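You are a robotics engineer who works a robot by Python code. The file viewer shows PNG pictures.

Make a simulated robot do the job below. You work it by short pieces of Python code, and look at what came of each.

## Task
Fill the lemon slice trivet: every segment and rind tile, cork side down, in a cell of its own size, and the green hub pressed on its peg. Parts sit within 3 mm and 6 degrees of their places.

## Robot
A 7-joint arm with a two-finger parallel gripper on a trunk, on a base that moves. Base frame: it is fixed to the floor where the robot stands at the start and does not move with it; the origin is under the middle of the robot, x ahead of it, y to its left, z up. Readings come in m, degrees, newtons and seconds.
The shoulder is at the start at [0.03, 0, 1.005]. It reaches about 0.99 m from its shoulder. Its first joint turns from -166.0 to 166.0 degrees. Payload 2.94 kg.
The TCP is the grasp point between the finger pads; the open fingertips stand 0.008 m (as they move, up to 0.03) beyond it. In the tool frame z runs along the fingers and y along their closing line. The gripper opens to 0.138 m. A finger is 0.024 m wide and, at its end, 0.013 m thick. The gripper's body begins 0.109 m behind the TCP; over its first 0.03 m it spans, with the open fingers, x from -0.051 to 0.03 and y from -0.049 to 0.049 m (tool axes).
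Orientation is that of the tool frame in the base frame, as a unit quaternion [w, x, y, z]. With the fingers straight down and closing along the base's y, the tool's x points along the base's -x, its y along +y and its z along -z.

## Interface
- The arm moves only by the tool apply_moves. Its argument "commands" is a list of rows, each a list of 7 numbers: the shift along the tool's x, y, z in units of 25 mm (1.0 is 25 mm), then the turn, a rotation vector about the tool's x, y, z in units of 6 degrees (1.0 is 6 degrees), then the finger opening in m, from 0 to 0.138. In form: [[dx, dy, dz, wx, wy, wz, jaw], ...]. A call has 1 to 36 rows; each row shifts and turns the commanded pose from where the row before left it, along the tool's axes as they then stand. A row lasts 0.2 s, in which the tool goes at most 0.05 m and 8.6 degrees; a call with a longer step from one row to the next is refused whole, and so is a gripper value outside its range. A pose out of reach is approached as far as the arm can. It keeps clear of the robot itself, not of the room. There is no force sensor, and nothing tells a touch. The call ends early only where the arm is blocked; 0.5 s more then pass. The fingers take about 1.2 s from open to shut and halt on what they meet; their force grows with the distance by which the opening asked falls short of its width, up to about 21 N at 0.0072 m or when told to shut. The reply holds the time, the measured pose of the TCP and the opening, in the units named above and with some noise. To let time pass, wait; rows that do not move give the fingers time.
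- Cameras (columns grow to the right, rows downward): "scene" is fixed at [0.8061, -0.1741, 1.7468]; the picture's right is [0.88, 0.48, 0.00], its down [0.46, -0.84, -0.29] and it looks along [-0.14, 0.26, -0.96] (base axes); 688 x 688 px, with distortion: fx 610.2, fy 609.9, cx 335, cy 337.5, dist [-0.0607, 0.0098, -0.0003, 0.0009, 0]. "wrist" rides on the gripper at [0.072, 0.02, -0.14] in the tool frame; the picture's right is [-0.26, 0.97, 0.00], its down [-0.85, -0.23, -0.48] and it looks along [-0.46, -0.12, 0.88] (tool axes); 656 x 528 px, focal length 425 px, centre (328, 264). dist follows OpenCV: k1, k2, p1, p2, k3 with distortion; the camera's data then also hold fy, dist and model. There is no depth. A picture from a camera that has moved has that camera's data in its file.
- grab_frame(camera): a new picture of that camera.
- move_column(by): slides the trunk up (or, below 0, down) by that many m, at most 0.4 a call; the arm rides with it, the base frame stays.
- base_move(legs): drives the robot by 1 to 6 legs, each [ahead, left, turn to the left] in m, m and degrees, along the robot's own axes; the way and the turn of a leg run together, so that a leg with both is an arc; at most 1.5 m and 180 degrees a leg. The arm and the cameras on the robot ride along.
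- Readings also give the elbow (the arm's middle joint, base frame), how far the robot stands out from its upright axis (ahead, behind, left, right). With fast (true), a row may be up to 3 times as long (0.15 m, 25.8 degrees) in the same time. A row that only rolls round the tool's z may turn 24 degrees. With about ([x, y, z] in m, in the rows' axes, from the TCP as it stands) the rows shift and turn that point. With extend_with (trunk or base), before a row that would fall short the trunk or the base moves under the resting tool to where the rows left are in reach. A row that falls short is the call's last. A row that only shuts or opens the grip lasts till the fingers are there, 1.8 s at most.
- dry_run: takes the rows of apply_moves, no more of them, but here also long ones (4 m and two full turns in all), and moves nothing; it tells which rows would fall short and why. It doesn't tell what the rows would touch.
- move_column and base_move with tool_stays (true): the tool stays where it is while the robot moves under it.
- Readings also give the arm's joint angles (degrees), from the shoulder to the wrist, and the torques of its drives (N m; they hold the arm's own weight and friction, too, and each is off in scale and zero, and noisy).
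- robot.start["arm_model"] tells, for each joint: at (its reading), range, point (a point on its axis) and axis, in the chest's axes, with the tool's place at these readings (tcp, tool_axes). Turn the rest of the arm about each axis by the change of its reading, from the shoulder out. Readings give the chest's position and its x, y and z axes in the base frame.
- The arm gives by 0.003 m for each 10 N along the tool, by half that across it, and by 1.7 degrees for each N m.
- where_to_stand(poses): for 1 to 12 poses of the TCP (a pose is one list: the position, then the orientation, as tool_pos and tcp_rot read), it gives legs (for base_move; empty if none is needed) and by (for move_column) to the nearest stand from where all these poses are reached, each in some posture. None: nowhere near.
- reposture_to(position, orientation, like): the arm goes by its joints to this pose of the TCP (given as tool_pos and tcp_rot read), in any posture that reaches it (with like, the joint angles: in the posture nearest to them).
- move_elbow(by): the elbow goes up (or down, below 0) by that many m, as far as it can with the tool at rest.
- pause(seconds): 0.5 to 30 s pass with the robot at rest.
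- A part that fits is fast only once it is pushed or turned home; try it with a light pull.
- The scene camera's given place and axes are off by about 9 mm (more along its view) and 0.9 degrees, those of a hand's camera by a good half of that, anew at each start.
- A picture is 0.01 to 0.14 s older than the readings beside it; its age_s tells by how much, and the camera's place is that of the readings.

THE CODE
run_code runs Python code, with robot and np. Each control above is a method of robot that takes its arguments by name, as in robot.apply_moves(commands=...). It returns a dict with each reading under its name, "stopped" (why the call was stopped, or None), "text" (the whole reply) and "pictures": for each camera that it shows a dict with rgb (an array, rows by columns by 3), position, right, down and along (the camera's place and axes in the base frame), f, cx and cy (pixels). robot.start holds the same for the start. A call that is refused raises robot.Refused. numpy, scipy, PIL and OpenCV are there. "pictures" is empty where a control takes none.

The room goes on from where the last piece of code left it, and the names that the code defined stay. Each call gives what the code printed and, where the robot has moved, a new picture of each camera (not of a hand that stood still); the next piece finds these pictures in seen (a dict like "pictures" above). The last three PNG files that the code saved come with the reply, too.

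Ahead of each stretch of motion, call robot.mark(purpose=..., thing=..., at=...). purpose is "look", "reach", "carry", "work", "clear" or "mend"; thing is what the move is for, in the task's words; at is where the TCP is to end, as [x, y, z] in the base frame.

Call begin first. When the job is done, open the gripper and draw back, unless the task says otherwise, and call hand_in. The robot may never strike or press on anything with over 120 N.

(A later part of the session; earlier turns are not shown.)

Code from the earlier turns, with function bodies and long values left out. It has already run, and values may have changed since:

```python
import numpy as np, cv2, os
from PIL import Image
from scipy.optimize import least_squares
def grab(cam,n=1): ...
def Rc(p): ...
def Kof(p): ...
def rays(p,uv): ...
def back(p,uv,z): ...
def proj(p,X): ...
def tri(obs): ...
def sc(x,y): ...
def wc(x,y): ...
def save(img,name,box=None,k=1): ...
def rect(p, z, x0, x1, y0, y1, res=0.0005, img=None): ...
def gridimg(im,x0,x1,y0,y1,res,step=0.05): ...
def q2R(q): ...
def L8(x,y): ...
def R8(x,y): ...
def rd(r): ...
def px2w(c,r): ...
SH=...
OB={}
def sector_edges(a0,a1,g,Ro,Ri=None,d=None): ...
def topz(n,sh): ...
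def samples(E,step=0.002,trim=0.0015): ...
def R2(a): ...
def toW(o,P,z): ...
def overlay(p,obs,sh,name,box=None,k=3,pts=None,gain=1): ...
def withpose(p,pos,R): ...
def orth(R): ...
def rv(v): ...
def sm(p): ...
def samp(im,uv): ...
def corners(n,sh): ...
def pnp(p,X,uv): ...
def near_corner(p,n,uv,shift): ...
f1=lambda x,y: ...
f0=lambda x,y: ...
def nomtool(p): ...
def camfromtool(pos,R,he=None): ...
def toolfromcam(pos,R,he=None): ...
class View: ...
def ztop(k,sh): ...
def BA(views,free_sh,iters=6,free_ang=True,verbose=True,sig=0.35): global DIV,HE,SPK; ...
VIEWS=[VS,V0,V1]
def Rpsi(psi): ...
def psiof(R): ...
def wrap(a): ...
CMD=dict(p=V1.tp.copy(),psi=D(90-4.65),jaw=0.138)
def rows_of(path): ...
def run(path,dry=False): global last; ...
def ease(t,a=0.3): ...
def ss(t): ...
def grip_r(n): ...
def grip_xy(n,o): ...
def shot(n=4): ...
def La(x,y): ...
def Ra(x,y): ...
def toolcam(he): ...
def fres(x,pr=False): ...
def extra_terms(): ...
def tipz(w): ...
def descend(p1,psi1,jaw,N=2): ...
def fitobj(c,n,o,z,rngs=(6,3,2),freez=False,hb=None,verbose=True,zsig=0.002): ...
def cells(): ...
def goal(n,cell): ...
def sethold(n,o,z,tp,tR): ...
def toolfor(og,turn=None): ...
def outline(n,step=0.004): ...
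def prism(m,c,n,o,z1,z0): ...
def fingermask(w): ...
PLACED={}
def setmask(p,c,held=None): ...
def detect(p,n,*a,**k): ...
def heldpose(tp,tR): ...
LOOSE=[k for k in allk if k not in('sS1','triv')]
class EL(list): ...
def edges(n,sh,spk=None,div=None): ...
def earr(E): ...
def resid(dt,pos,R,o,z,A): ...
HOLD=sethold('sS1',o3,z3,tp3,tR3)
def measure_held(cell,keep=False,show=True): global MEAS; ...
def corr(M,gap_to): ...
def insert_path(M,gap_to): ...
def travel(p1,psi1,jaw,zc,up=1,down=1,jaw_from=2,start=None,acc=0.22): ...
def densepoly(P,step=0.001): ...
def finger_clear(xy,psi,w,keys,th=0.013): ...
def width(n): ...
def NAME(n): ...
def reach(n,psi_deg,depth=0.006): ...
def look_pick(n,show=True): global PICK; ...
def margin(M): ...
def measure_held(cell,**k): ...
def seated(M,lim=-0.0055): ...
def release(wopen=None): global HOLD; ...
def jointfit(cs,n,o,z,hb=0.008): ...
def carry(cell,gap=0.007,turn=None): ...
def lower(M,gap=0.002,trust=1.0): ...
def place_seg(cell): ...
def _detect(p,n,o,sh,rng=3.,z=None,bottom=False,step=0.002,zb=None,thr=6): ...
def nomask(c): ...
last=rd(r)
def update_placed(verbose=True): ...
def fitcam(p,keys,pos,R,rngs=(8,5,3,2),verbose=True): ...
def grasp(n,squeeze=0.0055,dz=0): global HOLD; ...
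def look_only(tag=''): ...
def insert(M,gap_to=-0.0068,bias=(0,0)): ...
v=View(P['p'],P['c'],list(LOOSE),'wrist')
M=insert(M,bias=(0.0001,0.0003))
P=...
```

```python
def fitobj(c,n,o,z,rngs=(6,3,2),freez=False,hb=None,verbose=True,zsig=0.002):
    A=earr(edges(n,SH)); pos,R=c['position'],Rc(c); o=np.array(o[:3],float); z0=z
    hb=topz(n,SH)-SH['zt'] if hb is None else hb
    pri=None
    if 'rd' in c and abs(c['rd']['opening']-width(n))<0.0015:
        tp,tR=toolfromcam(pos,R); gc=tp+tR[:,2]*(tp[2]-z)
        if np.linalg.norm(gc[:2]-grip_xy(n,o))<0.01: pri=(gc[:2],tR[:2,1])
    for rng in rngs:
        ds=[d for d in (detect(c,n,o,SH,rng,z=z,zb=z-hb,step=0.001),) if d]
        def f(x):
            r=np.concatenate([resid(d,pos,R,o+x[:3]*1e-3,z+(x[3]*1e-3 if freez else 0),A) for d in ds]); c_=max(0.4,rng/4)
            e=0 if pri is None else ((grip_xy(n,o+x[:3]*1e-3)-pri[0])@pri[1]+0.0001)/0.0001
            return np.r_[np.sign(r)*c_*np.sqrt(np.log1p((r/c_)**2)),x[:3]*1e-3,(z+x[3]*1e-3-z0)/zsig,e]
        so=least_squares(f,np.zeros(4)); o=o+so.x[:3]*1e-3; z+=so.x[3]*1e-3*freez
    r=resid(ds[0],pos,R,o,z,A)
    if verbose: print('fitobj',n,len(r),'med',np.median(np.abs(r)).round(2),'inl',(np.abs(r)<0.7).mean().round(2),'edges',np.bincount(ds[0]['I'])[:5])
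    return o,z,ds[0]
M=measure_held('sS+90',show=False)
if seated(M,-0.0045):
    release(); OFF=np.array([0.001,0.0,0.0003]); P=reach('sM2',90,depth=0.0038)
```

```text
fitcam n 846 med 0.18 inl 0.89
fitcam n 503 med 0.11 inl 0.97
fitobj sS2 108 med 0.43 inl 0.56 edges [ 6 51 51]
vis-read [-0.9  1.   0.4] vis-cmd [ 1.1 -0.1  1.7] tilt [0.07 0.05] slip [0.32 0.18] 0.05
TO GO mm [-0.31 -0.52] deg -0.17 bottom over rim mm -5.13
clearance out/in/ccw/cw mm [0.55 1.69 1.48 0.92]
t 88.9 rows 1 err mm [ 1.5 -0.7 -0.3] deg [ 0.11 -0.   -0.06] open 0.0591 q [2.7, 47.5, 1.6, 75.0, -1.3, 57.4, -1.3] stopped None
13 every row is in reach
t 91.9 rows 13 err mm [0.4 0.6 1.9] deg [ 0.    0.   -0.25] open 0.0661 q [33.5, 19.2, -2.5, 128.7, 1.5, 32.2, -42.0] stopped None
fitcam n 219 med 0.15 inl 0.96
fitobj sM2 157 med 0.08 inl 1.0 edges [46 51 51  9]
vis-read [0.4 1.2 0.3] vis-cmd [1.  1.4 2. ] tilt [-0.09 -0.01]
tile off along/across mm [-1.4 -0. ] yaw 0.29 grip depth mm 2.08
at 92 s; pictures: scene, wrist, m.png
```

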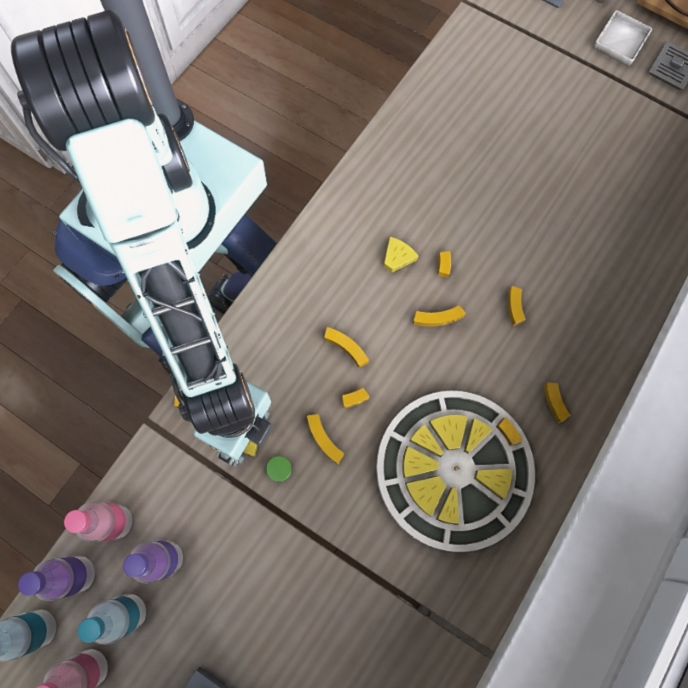

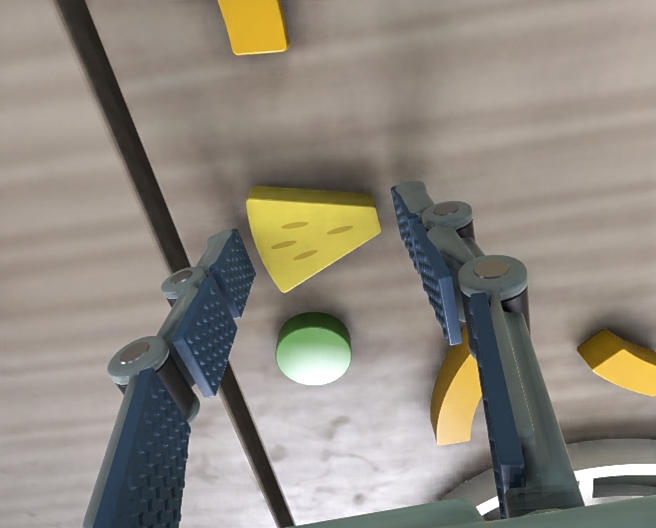

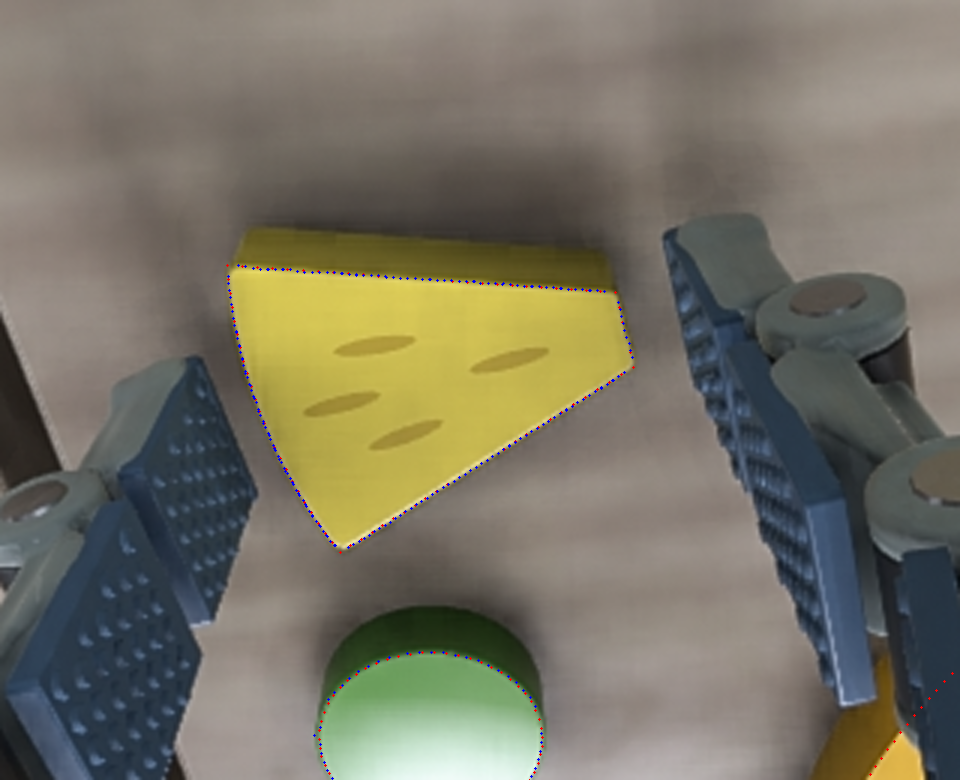

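```python
v=View(P['p'],P['c'],list(LOOSE),'wrist'); v.detect(2); VIEWS.append(v)
grasp('sM2',dz=-0.0008)
assert HOLD['depth']>0.0025
OFFT=np.array([0.0008,-0.0002,0.0003])
M=place_seg('sM+50')
print(finger_clear(M['tp'][:2]+M['dxy'],psiof(M['tR']),last['opening'],list(PLACED)),'tips over rim',(M['tp'][2]-tipz(last['opening'])-SH['zt']-SH['ht'])*1e3)
```

```text
t 92.7 rows 2 err mm [-0.3  0.2  0.6] deg [-0.11 -0.   -0.25] open 0.054 q [33.4, 19.4, -2.6, 128.6, 1.4, 32.0, -41.9] stopped None
fitcam n 140 med 0.16 inl 0.98
fitobj sM2 140 med 0.08 inl 1.0 edges [38 51 51]
held: off [-0.21  0.65] yaw 0.3 depth 3.3 opening 0.054
25 psi 230.5 every row is in reach
t 97.9 rows 25 err mm [ 0.8 -0.1 -0.2] deg [-0.15 -0.07 -0.06] open 0.054 q [16.6, 54.8, 27.8, 63.6, -24.6, 67.0, -134.7] stopped None
fitcam n 1011 med 0.19 inl 0.94
fitcam n 671 med 0.14 inl 1.0
fitobj sM2 135 med 0.24 inl 1.0 edges [33 51 51]
vis-read [-1.2  1.3  0.4] vis-cmd [0.1 1.  0.6] tilt [-0.06 -0.03] slip [ 0.15 -0.25] -0.2
TO GO mm [ 0.6  -0.95] deg 0.3 bottom over rim mm 7.33
clearance out/in/ccw/cw mm [0.44 1.48 0.14 2.1 ]
t 98.6 rows 2 err mm [ 1.7  1.1 -1.2] deg [-0.15 -0.07 -0.24] open 0.054 q [16.6, 55.2, 27.7, 63.8, -24.7, 66.4, -134.6] stopped None
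fitcam n 970 med 0.19 inl 0.95
fitcam n 645 med 0.14 inl 0.99
fitobj sM2 134 med 0.23 inl 1.0 edges [32 51 51]
vis-read [-1.6  0.8  0.9] vis-cmd [ 0.3  0.9 -0.2] tilt [-0.02 -0.02] slip [ 0.15 -0.25] -0.14
TO GO mm [ 0.24 -0.6 ] deg 0.27 bottom over rim mm 1.39
clearance out/in/ccw/cw mm [0.63 1.44 0.61 1.63]
('rS2@in', np.float64(-1.4)) tips over rim 14.152757407221193
at 99 s; pictures: scene, wrist, m.png
```

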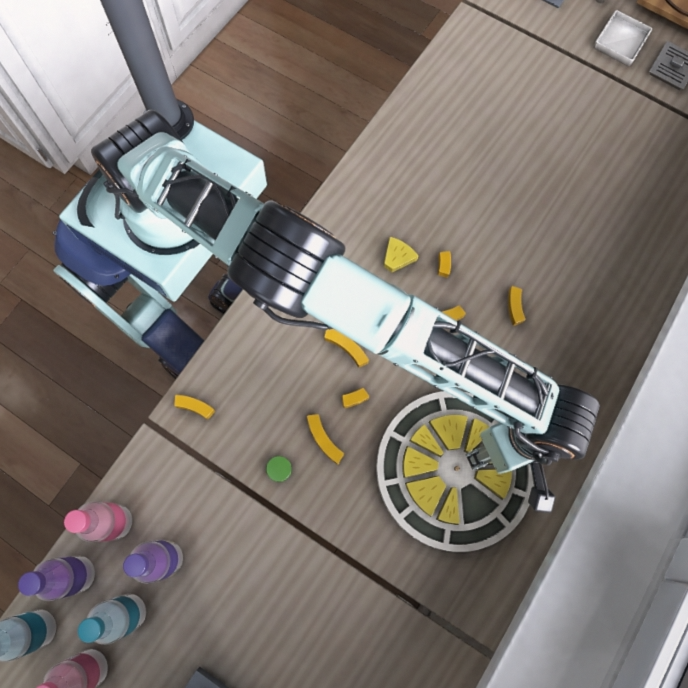

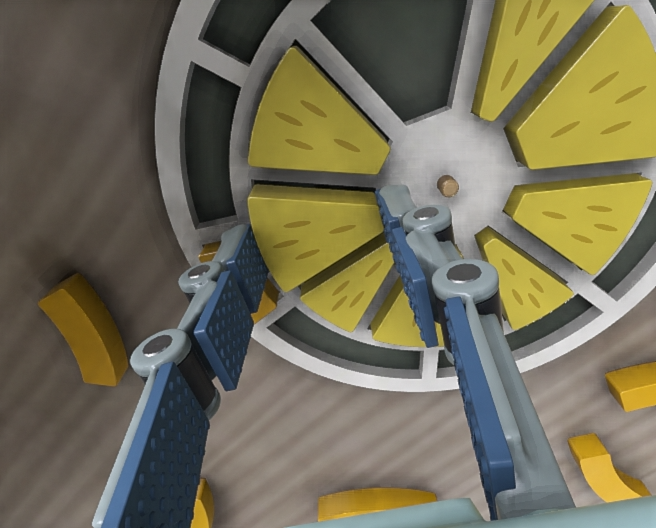

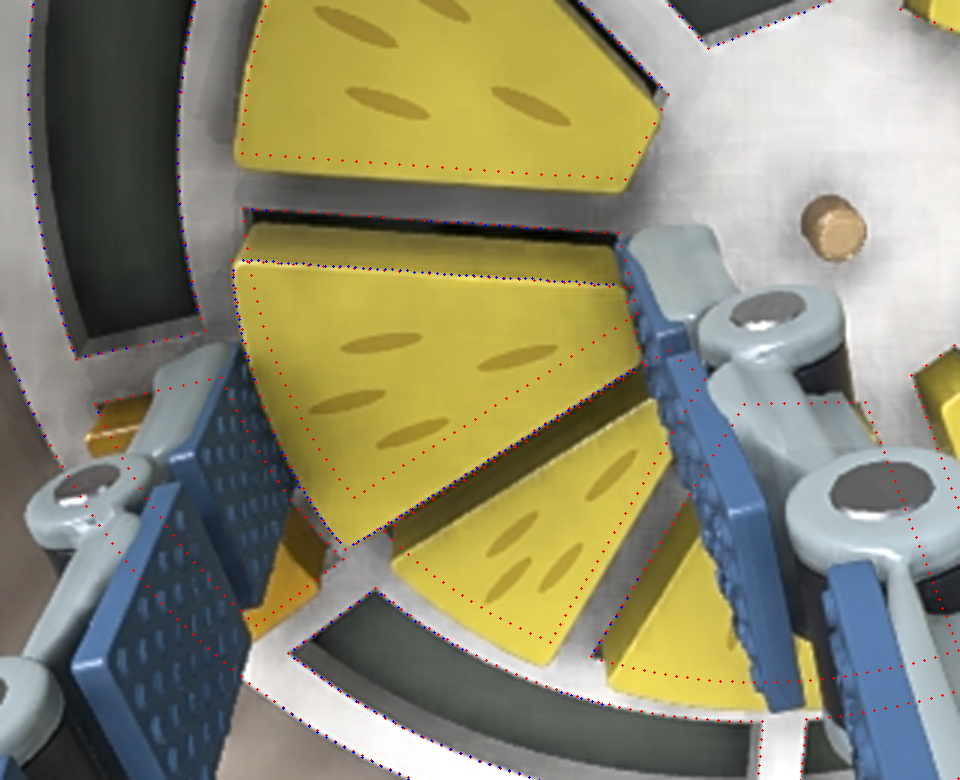

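```python
def tips(M): return M['tp'][2]-tipz(last['opening'])-SH['zt']-SH['ht']
def insert_high(M,tip_to=0.0101,bias=(0,0)):
    M=insert(M,gap_to=M['gap']-(tips(M)-tip_to),bias=bias); print('tips over rim',round(tips(M)*1e3,2),last['chest axes'][2]); return M
M=insert_high(M)
```

```text
t 99.4 rows 3 err mm [-0.2 -0.3 -1.6] deg [-0.15 -0.07  0.11] open 0.054 q [16.7, 55.4, 27.7, 64.1, -24.9, 66.0, -135.1] stopped None
fitcam n 898 med 0.21 inl 0.94
fitcam n 579 med 0.13 inl 0.99
fitobj sM2 131 med 0.23 inl 1.0 edges [29 51 51]
vis-read [-0.5  1.   1.1] vis-cmd [ 0.   0.5 -0.2] tilt [-0.09 -0.02] slip [ 0.14 -0.26] -0.13
TO GO mm [0.33 0.3 ] deg -0.27 bottom over rim mm -2.7
clearance out/in/ccw/cw mm [1.54 0.69 0.77 0.94]
tips over rim 10.06 [0.0001, 0.0, 1.0]
at 99 s; pictures: scene, wrist, m.png
```

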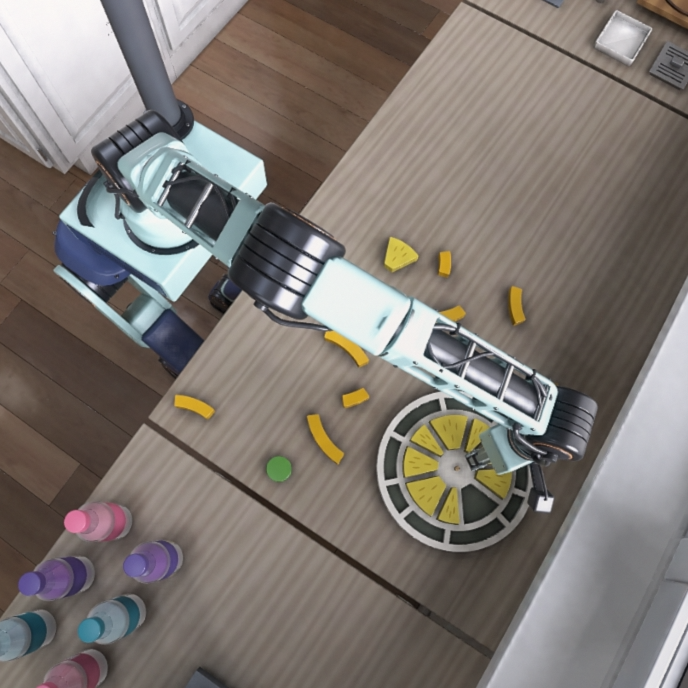

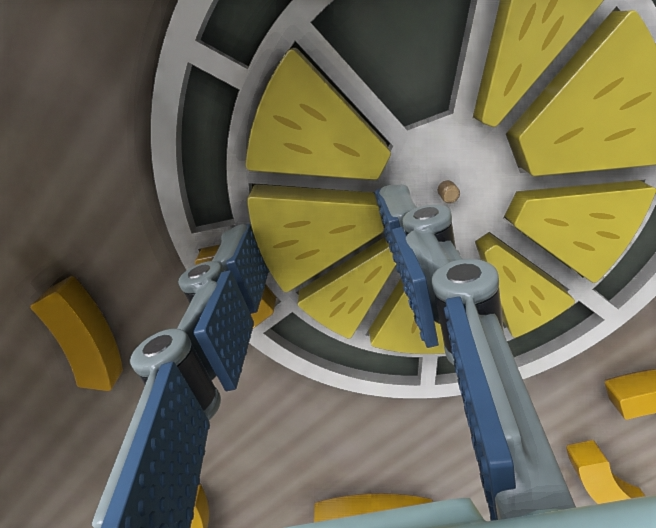

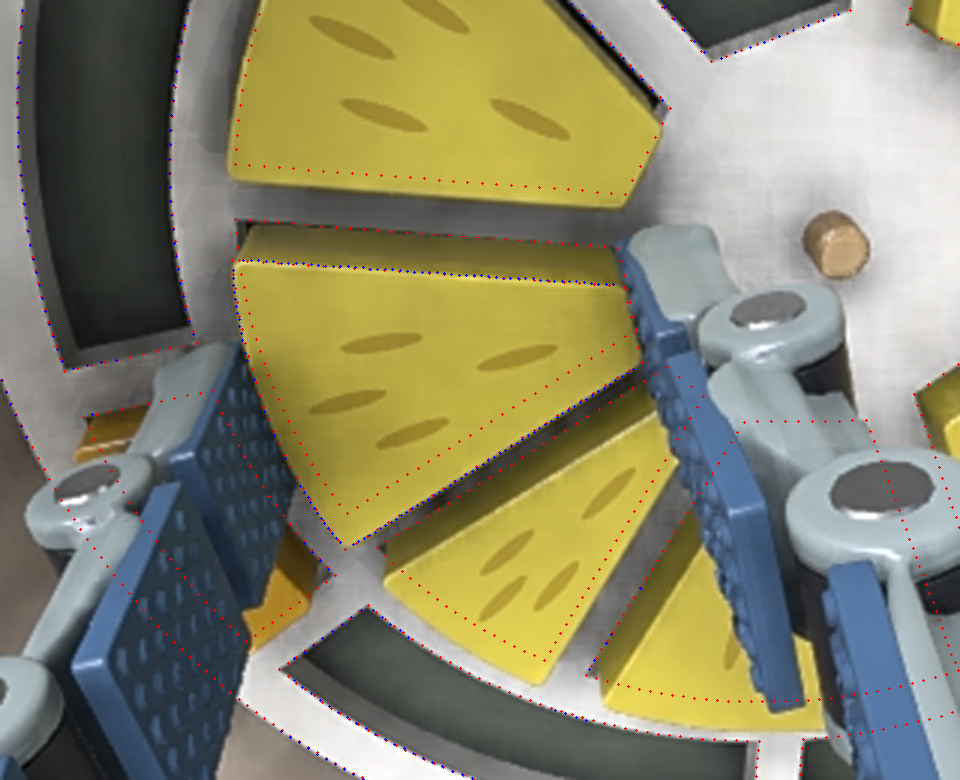

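```python
def check_drop(n):
    c,tp,tR=look_only('released'); k=n+'@in'
    o,z,d=fitobj(nomask(c),n,OB[k],ztop(k,SH),hb=0.009,rngs=(5,3,2)); o2,z2,d2=fitobj(nomask(c),n,o,z,freez=True,zsig=0.02,hb=0.009,verbose=False)
    og=goal(n,PLACED[k]); e=grip_xy(n,o)-grip_xy(n,og)
    print('dropped: off',(e*1e3).round(2),np.degrees(wrap(o[2]-og[2])).round(2),'free top',round((z2-SH['zt']-SH['ht'])*1e3,2)); OB[k]=o
    overlay(c,{n:np.r_[o,z]},SH,'a.png',(210,120,450,330),4,d['uv'],1.2)
    return np.linalg.norm(e)<0.0016 and (z2-SH['zt']-SH['ht'])<0.0118
release()
if check_drop('sM2'):
    OFF=np.array([0.0008,0.0,0.0005]); P=reach('sL2',261,depth=0.0055)
```

```text
t 100.1 rows 1 err mm [ 1.6  0.7 -0. ] deg [0.   0.   0.11] open 0.0591 q [16.8, 55.5, 27.7, 63.8, -24.8, 66.1, -135.2] stopped None
released vis-cmd [-0.45 -0.12 -0.02] tips over rim 10.67 [-0.0002, 0.0, 1.0]
fitobj sM2 157 med 0.14 inl 0.99 edges [46 51 51  9]
dropped: off [-0.73 -0.22] 0.13 free top 9.91
13 every row is in reach
t 103.2 rows 13 err mm [ 2.   0.5 -1.3] deg [-0.11  0.12 -0.06] open 0.0665 q [4.8, 26.7, 39.5, 126.0, -28.8, 36.5, -120.4] stopped None
fitcam n 144 med 0.16 inl 0.98
fitobj sL2 176 med 0.1 inl 0.99 edges [61 50 50 15]
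vis-read [-1.7 -0.6 -0.3] vis-cmd [ 0.6  0.1 -1.4] tilt [ 0.13 -0.09]
tile off along/across mm [0.1 0.2] yaw 0.13 grip depth mm 7.45
at 103 s; pictures: scene, wrist, a.png, m.png
```

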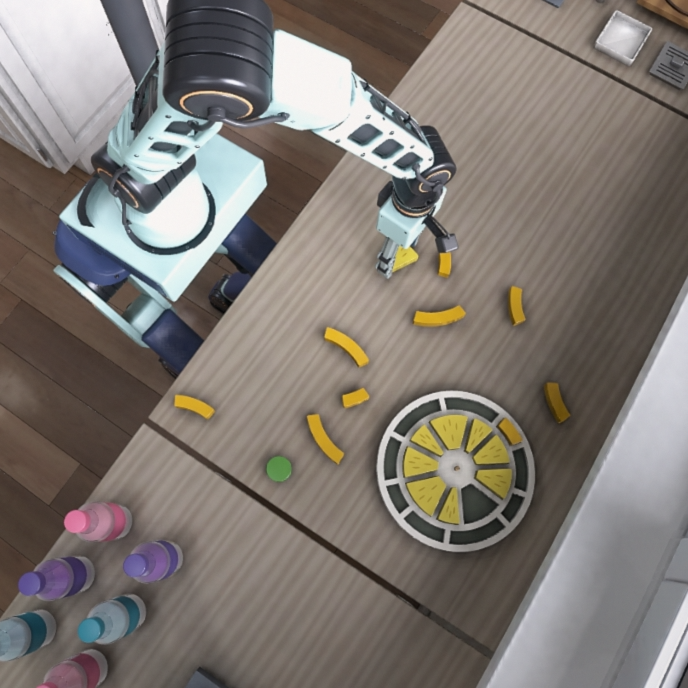

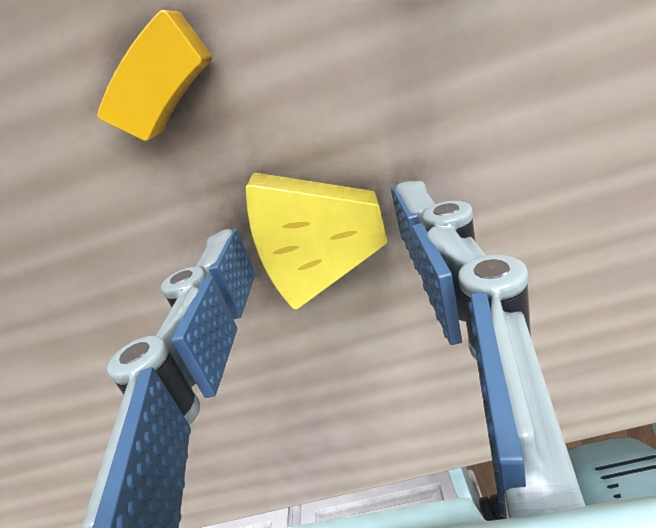

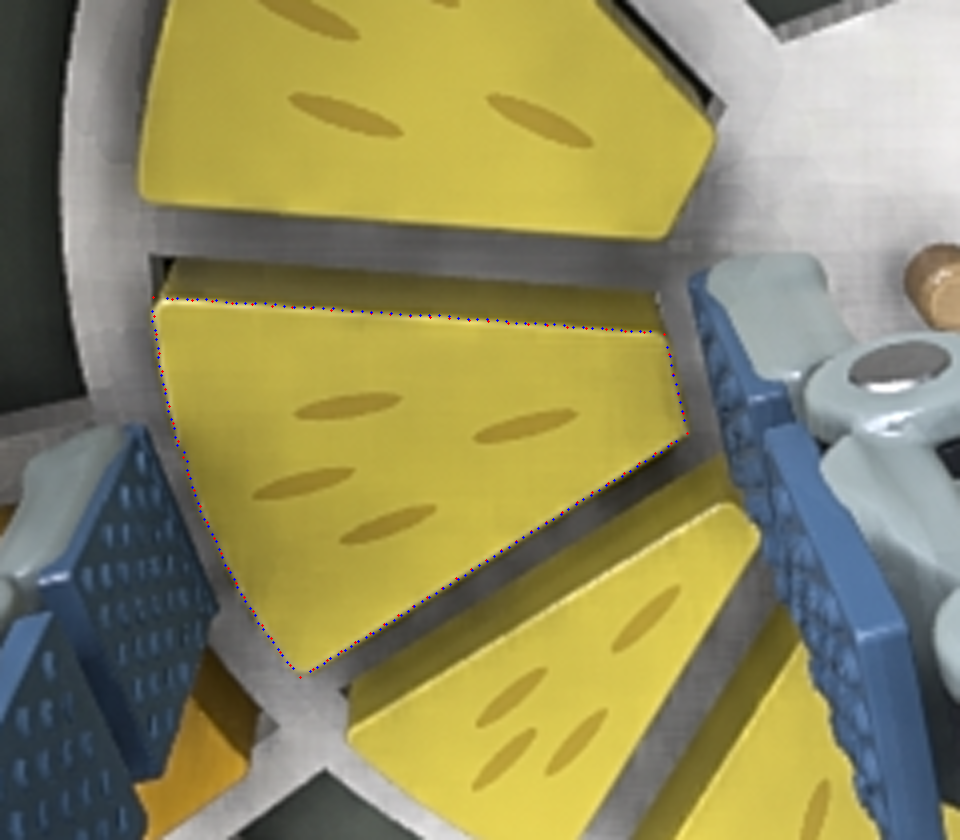

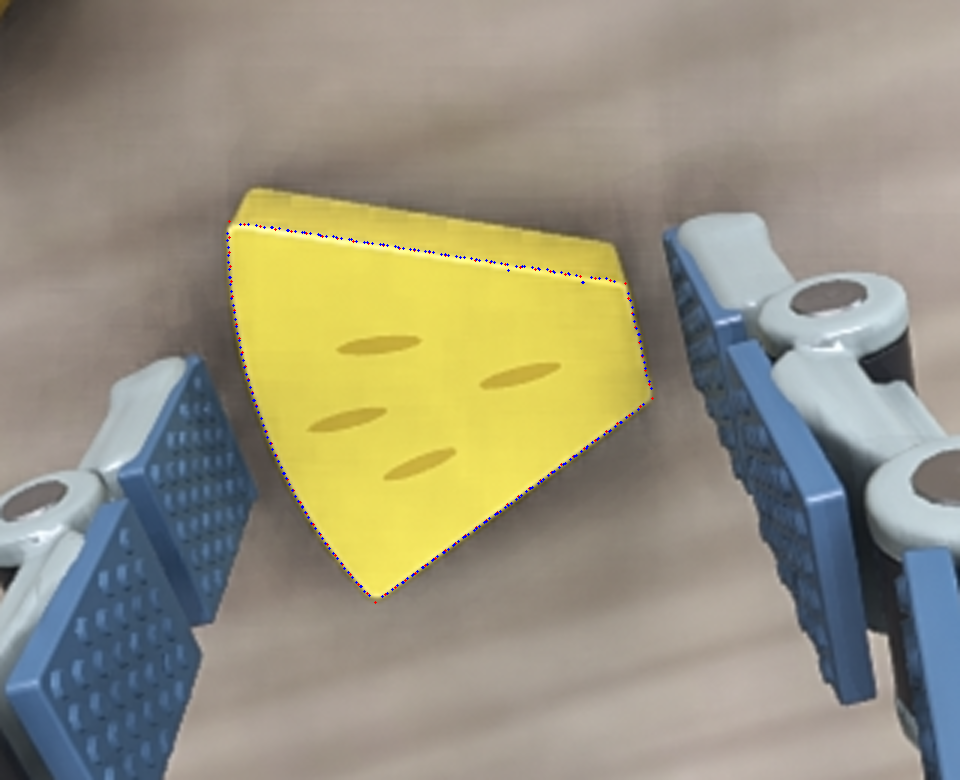

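```python
grasp('sL2'); OFFT=np.array([0.0006,0.0003,0.0003]); M=place_seg('sL-30')
print(finger_clear(M['tp'][:2]+M['dxy'],psiof(M['tR']),last['opening'],list(PLACED)),tips(M))
```

```text
t 103.9 rows 1 err mm [ 1.9  0.5 -1.4] deg [-0.11  0.12 -0.06] open 0.054 q [4.8, 26.7, 39.5, 126.0, -28.8, 36.5, -120.4] stopped None
fitcam n 55 med 0.23 inl 1.0
fitobj sL2 139 med 0.16 inl 0.91 edges [39 50 50]
held: off [-0.01  0.19] yaw 0.13 depth 7.22 opening 0.054
21 psi 145.7 every row is in reach
t 108.4 rows 21 err mm [ 1.7  0.2 -1.3] deg [-0.2  -0.36 -0.04] open 0.054 q [13.7, 57.7, 10.4, 54.1, -9.5, 68.6, -65.1] stopped None
fitcam n 747 med 0.18 inl 0.89
fitcam n 401 med 0.08 inl 1.0
fitobj sL2 143 med 0.59 inl 0.57 edges [49 50 44]
vis-read [-1.2  1.5 -0.7] vis-cmd [ 0.6  1.  -1. ] tilt [ 0.33 -0.18] slip [0.18 0.18] 0.83
TO GO mm [-0.31 -0.77] deg -0.91 bottom over rim mm 5.74
clearance out/in/ccw/cw mm [ 1.3   0.85 -0.15  1.5 ]
t 109.1 rows 2 err mm [ 1.3 -0.6 -0.8] deg [ 0.26  0.   -0.  ] open 0.054 q [13.9, 58.3, 10.5, 53.5, -9.3, 68.9, -64.9] stopped None
fitcam n 777 med 0.19 inl 0.9
fitcam n 427 med 0.09 inl 0.99
fitobj sL2 145 med 0.66 inl 0.52 edges [50 50 45]
vis-read [-1.   2.4  0. ] vis-cmd [0.8 1.6 0.1] tilt [0.07 0.24] slip [0.2  0.19] 0.6
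TO GO mm [-0.15 -1.17] deg -0.18 bottom over rim mm 2.26
clearance out/in/ccw/cw mm [ 1.35  0.6  -0.12  1.83]
('sS3@in', np.float64(5.1)) 0.011102859443622968
at 109 s; pictures: scene, wrist, m.png
```

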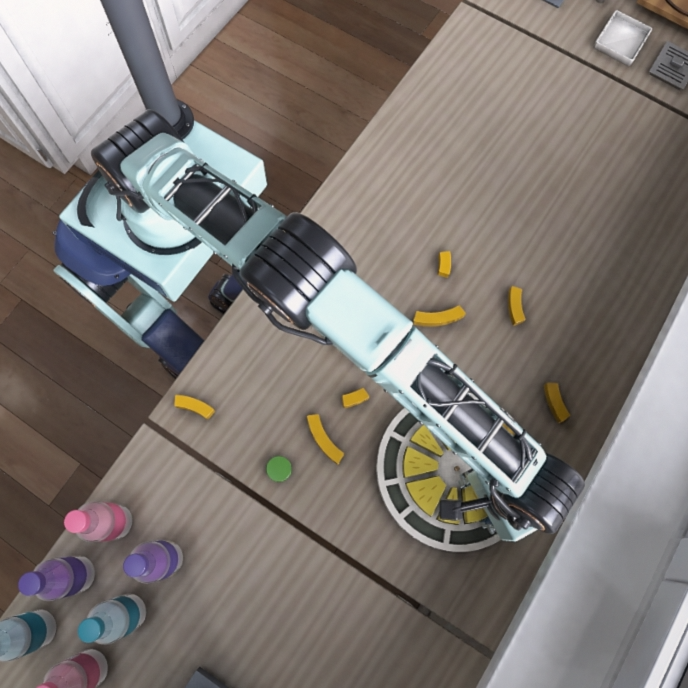

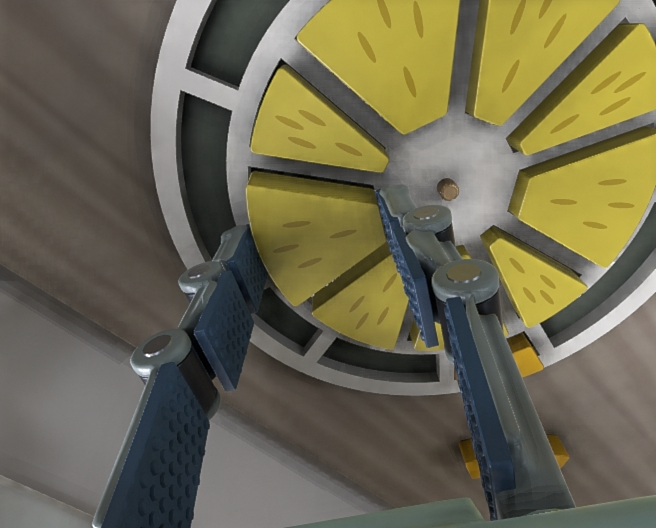

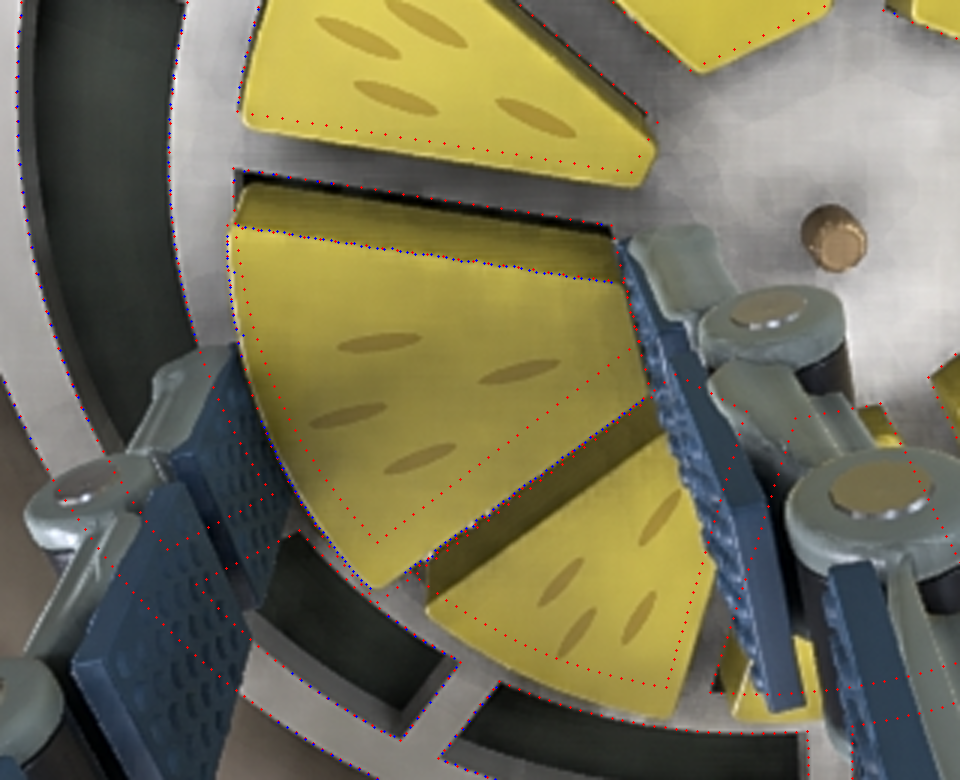

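```python
def fit6(c,n,o,z,verbose=True,rngs=(4,3,2)):
    # full pose of a tile from top and bottom edges; returns tilt about its radial and tangential axes
    h=topz(n,SH)-SH['zt']; A=earr(edges(n,SH)); g=np.r_[grip_xy(n,o),z]; Rz=rv([0,0,o[2]]); o0=np.array([-grip_r(n),0,0.]); pos,R=c['position'],Rc(c); x=np.zeros(6)
    def loc(x):
        Ro=Rz@rv(x[3:]*1e-3); return Ro.T@(pos-g-x[:3]*1e-3),Ro.T@R
    for rng in rngs:
        cl=withpose(c,*loc(x)); ds=[(d,zz) for d,zz in((detect(cl,n,o0,SH,rng,z=0,zb=-h,step=0.001),0),(detect(cl,n,o0,SH,rng,z=0,zb=-h,step=0.001,bottom=True),-h)) if d]
        def f(x):
            P_,R_=loc(x); r=np.concatenate([resid(d,P_,R_,o0,zz,A)*(0.7 if zz else 1) for d,zz in ds]); return np.r_[np.sign(r)*0.5*np.sqrt(np.log1p((r/0.5)**2)),x[:3]/np.array([3,3,1.5]),x[3:]/np.array([100,10,50])]
        x=least_squares(f,x).x
    P_,R_=loc(x); r=np.concatenate([resid(d,P_,R_,o0,zz,A) for d,zz in ds])
    if verbose: print('fit6 d mm',x[:3].round(2),'rot radial/tang/yaw deg',np.degrees(x[3:]*1e-3).round(2),'med',np.median(np.abs(r)).round(2),[len(d['I']) for d,_ in ds])
    return x,withpose(c,*loc(x)),o0,ds
x6,cl,o0,ds=fit6(nomask(M['c']),'sL2',M['o'],M['z'])
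b=overlay(cl,{'sL2':np.r_[o0,0]},SH,None,(220,150,420,330),5,np.vstack([d['uv'] for d,_ in ds]),1.3)
a=overlay(dict(HOLD['img']),{},SH,None,(220,150,420,330),5)
Image.fromarray(np.hstack([a,b])).save('a.png')
```

```text
fit6 d mm [-0.42 -0.24  0.33] rot radial/tang/yaw deg [-4.05 -0.15 -0.96] med 0.16 [151, 50]
at 109 s; pictures: a.png
```

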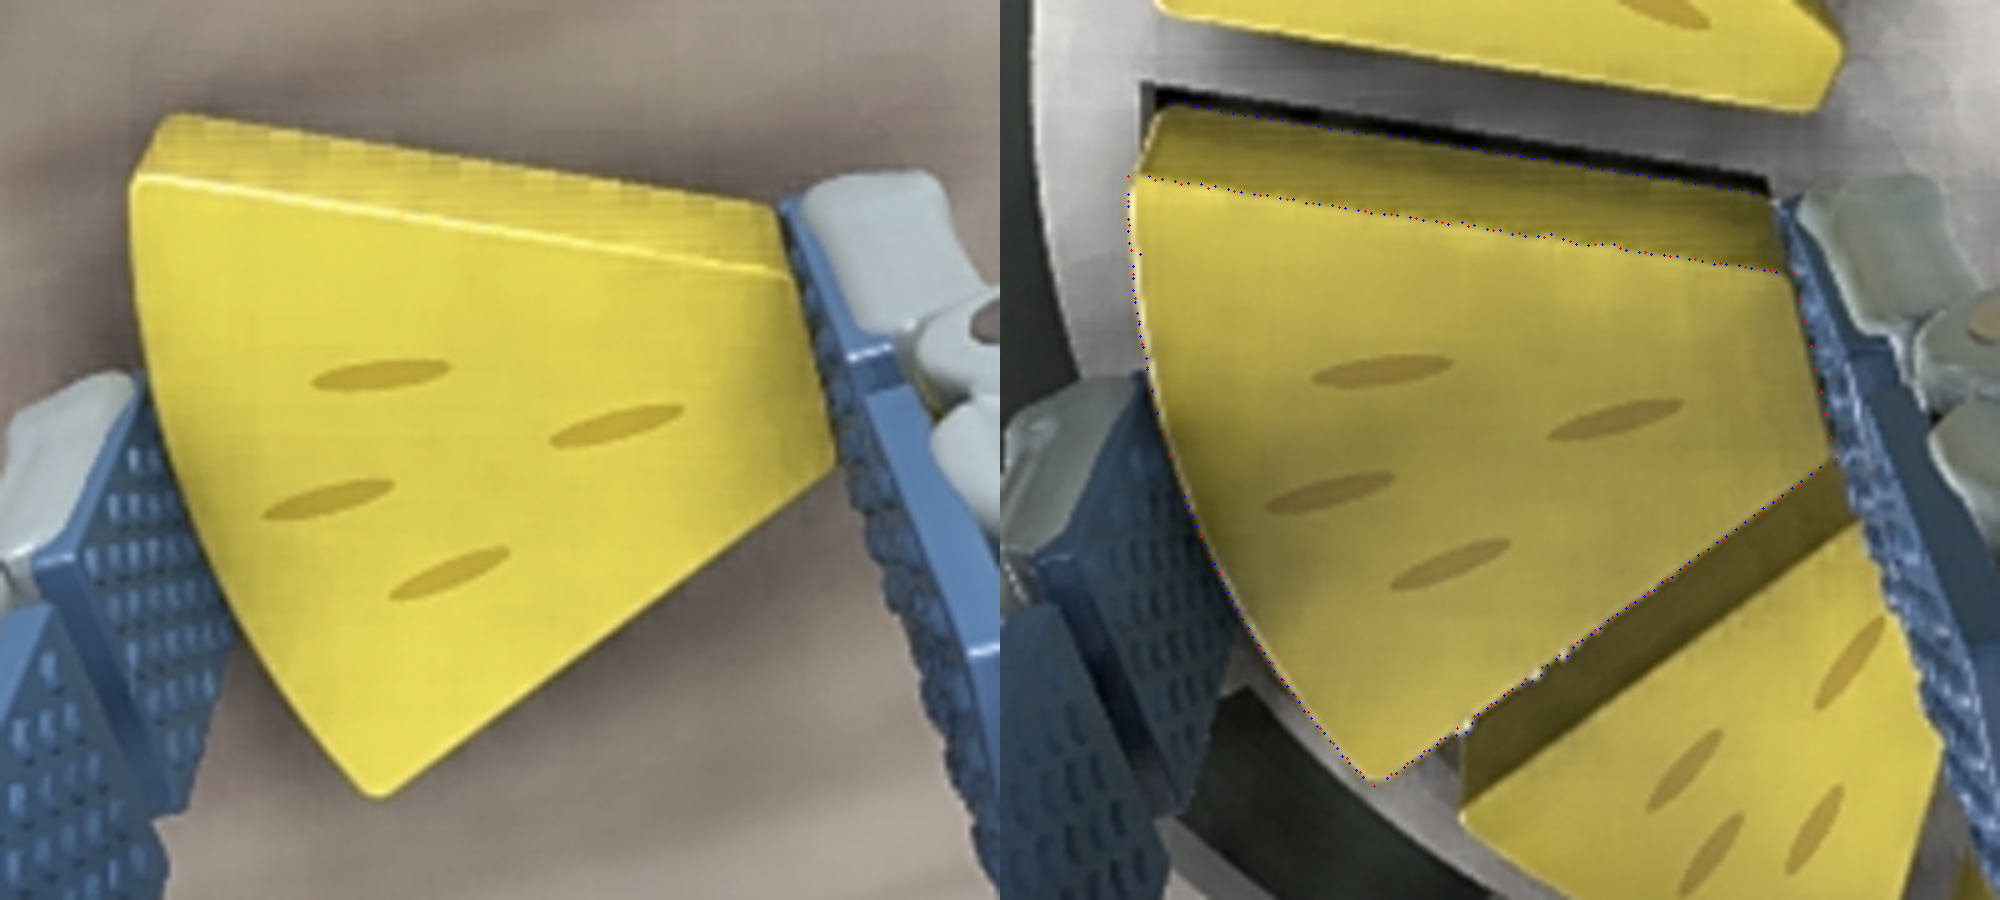

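```python
def fit6(c,n,o,z,verbose=True,rngs=(4,3,2),bottom=True,centre=True):
    h=topz(n,SH)-SH['zt']; A=earr(edges(n,SH)); g=np.r_[grip_xy(n,o),z]; Rz=rv([0,0,o[2]]); o0=np.array([-grip_r(n),0,0.]); pos,R=c['position'],Rc(c); x=np.zeros(6)
    tp,tR=toolfromcam(pos,R)
    def loc(x):
        Ro=Rz@rv(x[3:]*1e-3); return Ro.T@(pos-g-x[:3]*1e-3),Ro.T@R
    for rng in rngs:
        cl=withpose(c,*loc(x)); ds=[(detect(cl,n,o0,SH,rng,z=0,zb=-h,step=0.001),0)]
        if bottom: ds.append((detect(cl,n,o0,SH,rng,z=0,zb=-h,step=0.001,bottom=True),-h))
        ds=[a for a in ds if a[0]]
        def f(x):
            P_,R_=loc(x); r=np.concatenate([resid(d,P_,R_,o0,zz,A)*(0.7 if zz else 1) for d,zz in ds])
            e=((g+x[:3]*1e-3-tp)@tR[:,1]+0.0001)/0.0001 if centre else 0
            return np.r_[np.sign(r)*0.5*np.sqrt(np.log1p((r/0.5)**2)),x[:3]/np.array([3,3,0.4]),x[3:]/np.array([30,4,50]),e]
        x=least_squares(f,x).x
    P_,R_=loc(x); r=np.concatenate([resid(d,P_,R_,o0,zz,A) for d,zz in ds])
    if verbose: print('fit6 d mm',x[:3].round(2),'rot radial/tang/yaw deg',np.degrees(x[3:]*1e-3).round(2),'med',np.median(np.abs(r)).round(2),[len(d['I']) for d,_ in ds])
    return x,withpose(c,*loc(x)),o0,ds
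def with_tilt(M,force=False):
    n=HOLD['n']; h=topz(n,SH)-SH['zt']; x,cl,o0,ds=fit6(nomask(M['c']),n,M['o'],M['z'],bottom=M['gap']>0.0008); M['tilt']=np.degrees(x[3]*1e-3); M['x6']=x
    if abs(M['tilt'])<1.5 and not force: return M
    Ro=rv([0,0,M['o'][2]])@rv(x[3:]*1e-3); gb=np.r_[grip_xy(n,M['o']),M['z']]+x[:3]*1e-3+Ro@[0,0,-h+0.002]; a=M['o'][2]+x[5]*1e-3
    o=np.r_[gb[:2]-grip_r(n)*np.array([np.cos(a),np.sin(a)]),a]; og=goal(n,M['cell'])
    M=dict(M,o=o,dxy=grip_xy(n,og)-grip_xy(n,o),da=wrap(og[2]-a)); M['low']=M['gap']+x[2]*1e-3-abs(x[3]*1e-3)*np.abs(outline(n)[:,1]).max()
    print('TILTED: to go',(M['dxy']*1e3).round(2),np.degrees(M['da']).round(2),'lowest corner',round(M['low']*1e3,2)); M['margin']=margin(M); return M
M=with_tilt(MEAS)
q=HOLD['img']; c0=withpose(q,PICK['c']['position'],Rc(PICK['c'])); fit6(nomask(c0),'sL2',PICK['o'],PICK['z']);
print(last['chest axes'][2],last['joint torques'])
```

```text
fit6 d mm [-0.22 -0.23 -0.08] rot radial/tang/yaw deg [-3.58  0.06 -0.85] med 0.23 [151, 50]
TILTED: to go [ 0.57 -0.22] 0.67 lowest corner 0.25
clearance out/in/ccw/cw mm [1.54 0.46 0.8  0.41]
fit6 d mm [0.06 0.05 0.1 ] rot radial/tang/yaw deg [0.15 0.08 0.04] med 0.1 [138, 50]
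[0.0001, 0.0, 1.0] [-1.92, -23.38, 1.87, -6.53, 0.04, 0.16, 0.1]
at 109 s; pictures: none, as the robot has not moved
```

```python
M=insert(M,gap_to=-0.0063); print(last['chest axes'][2]); M=with_tilt(M,True)
```

```text
t 110.6 rows 4 err mm [ 0.3 -0.8  1.8] deg [ 0.05 -0.1   0.11] open 0.054 q [13.8, 59.0, 10.4, 53.5, -9.5, 68.3, -65.2] stopped None
fitcam n 761 med 0.18 inl 0.91
fitcam n 416 med 0.09 inl 1.0
fitobj sL2 150 med 0.3 inl 0.87 edges [50 50 50]
vis-read [-0.4  2.  -1. ] vis-cmd [0.4 1.  0.9] tilt [0.22 0.28] slip [-0.17 -0.36] -0.16
TO GO mm [0.13 0.08] deg 0.57 bottom over rim mm -5.42
clearance out/in/ccw/cw mm [1.08 1.01 1.06 0.69]
[-0.0004, 0.0001, 1.0]
fit6 d mm [ 0.1   0.12 -0.27] rot radial/tang/yaw deg [-0.65  0.01 -0.11] med 0.15 [151]
TILTED: to go [0.12 0.09] 0.68 lowest corner -6.05
clearance out/in/ccw/cw mm [1.04 1.   1.03 0.63]
at 111 s; pictures: scene, wrist, m.png
```

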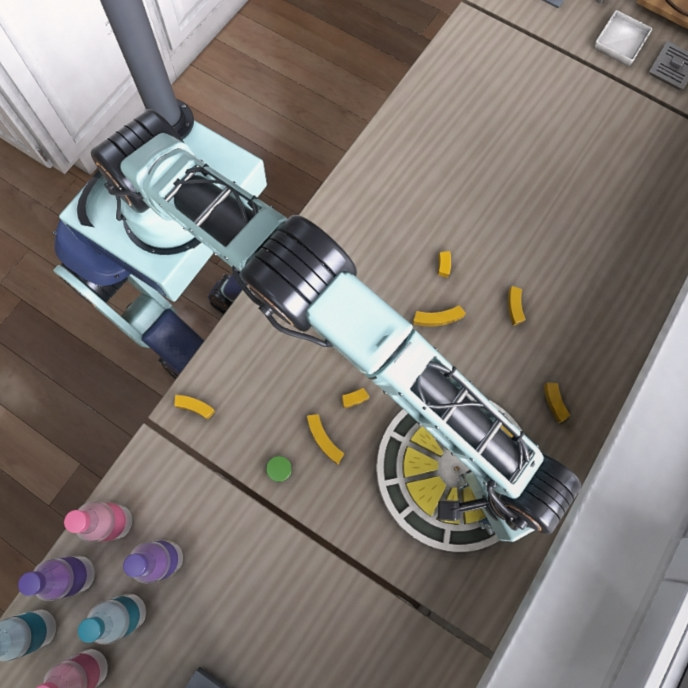

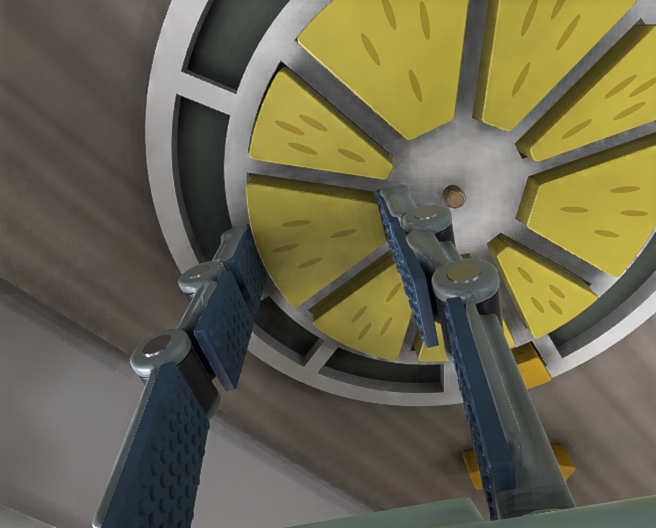

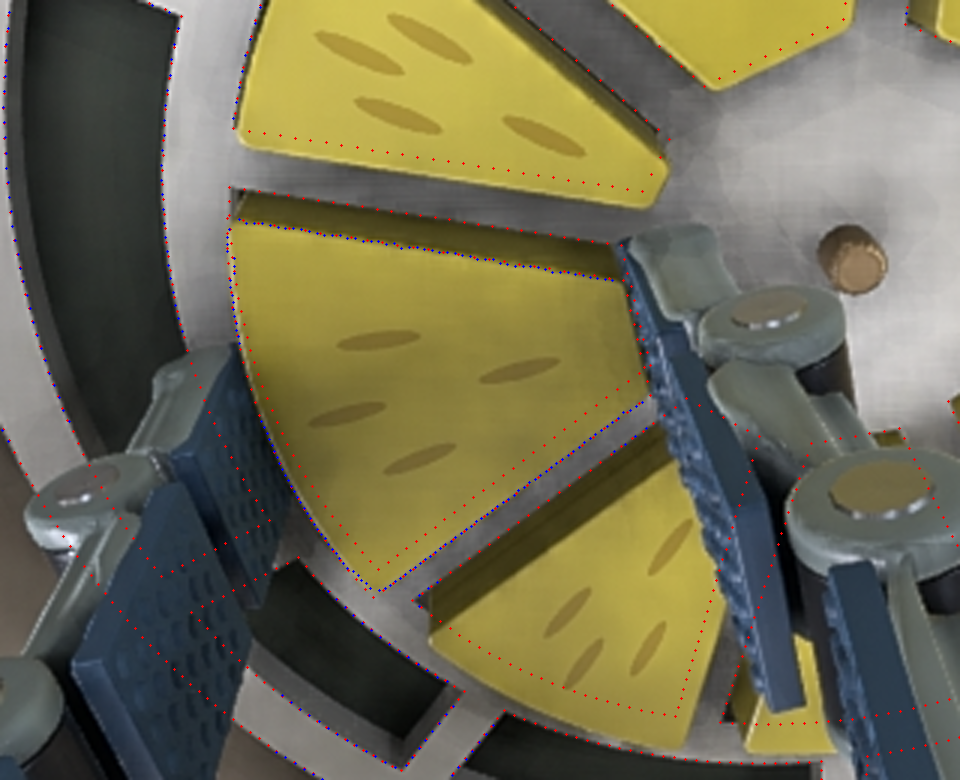

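```python
release()
def carry(cell,gap=0.008,turn=None):
    n=HOLD['n']; xy,psi=toolfor(goal(n,cell),turn); h=topz(n,SH)-SH['zt']
    p1=np.r_[xy,SH['zt']+SH['ht']+gap+h+HOLD['dz']]-OFFT
    path=travel(p1,psi,CMD['jaw'],zc=p1[2]+0.028,up=1,down=2)
    t=run(path,True); print(len(path),'psi',np.degrees(psi).round(1),t)
    if 'every row' not in t: raise RuntimeError(t)
    robot.mark(purpose='carry',thing=NAME(n),at=[float(x) for x in p1-[0,0,gap+0.003]]); run(path)
    return measure_held(cell)
_mh2=measure_held
def measure_held(cell,**k):
    M=_mh2(cell,**k)
    return with_tilt(M) if HOLD['n']!='hub' else M
OFF=np.array([0.001,0.0003,0.0003]); P=reach('rS3',140,depth=0.0036)
```

```text
t 111.1 rows 1 err mm [ 1.1  0.9 -0.6] deg [ 0.05 -0.1   0.11] open 0.0592 q [13.8, 58.9, 10.3, 53.8, -9.5, 68.0, -65.2] stopped None
10 every row is in reach
t 113.5 rows 10 err mm [2.2 0.9 0.1] deg [-0.14  0.31  0.09] open 0.0325 q [18.0, 24.9, 10.1, 119.6, -7.3, 36.3, -57.2] stopped None
fitcam n 542 med 0.21 inl 0.92
fitcam n 420 med 0.17 inl 0.91
fitobj rS3 84 med 0.25 inl 0.76 edges [43  9 16 16]
vis-read [ 0.5  0.3 -0.4] vis-cmd [ 2.3  1.3 -0.4] tilt [-0.16  0.02]
tile off along/across mm [0.4 1.7] yaw -0.17 grip depth mm 4.3
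at 113 s; pictures: scene, wrist, m.png
```

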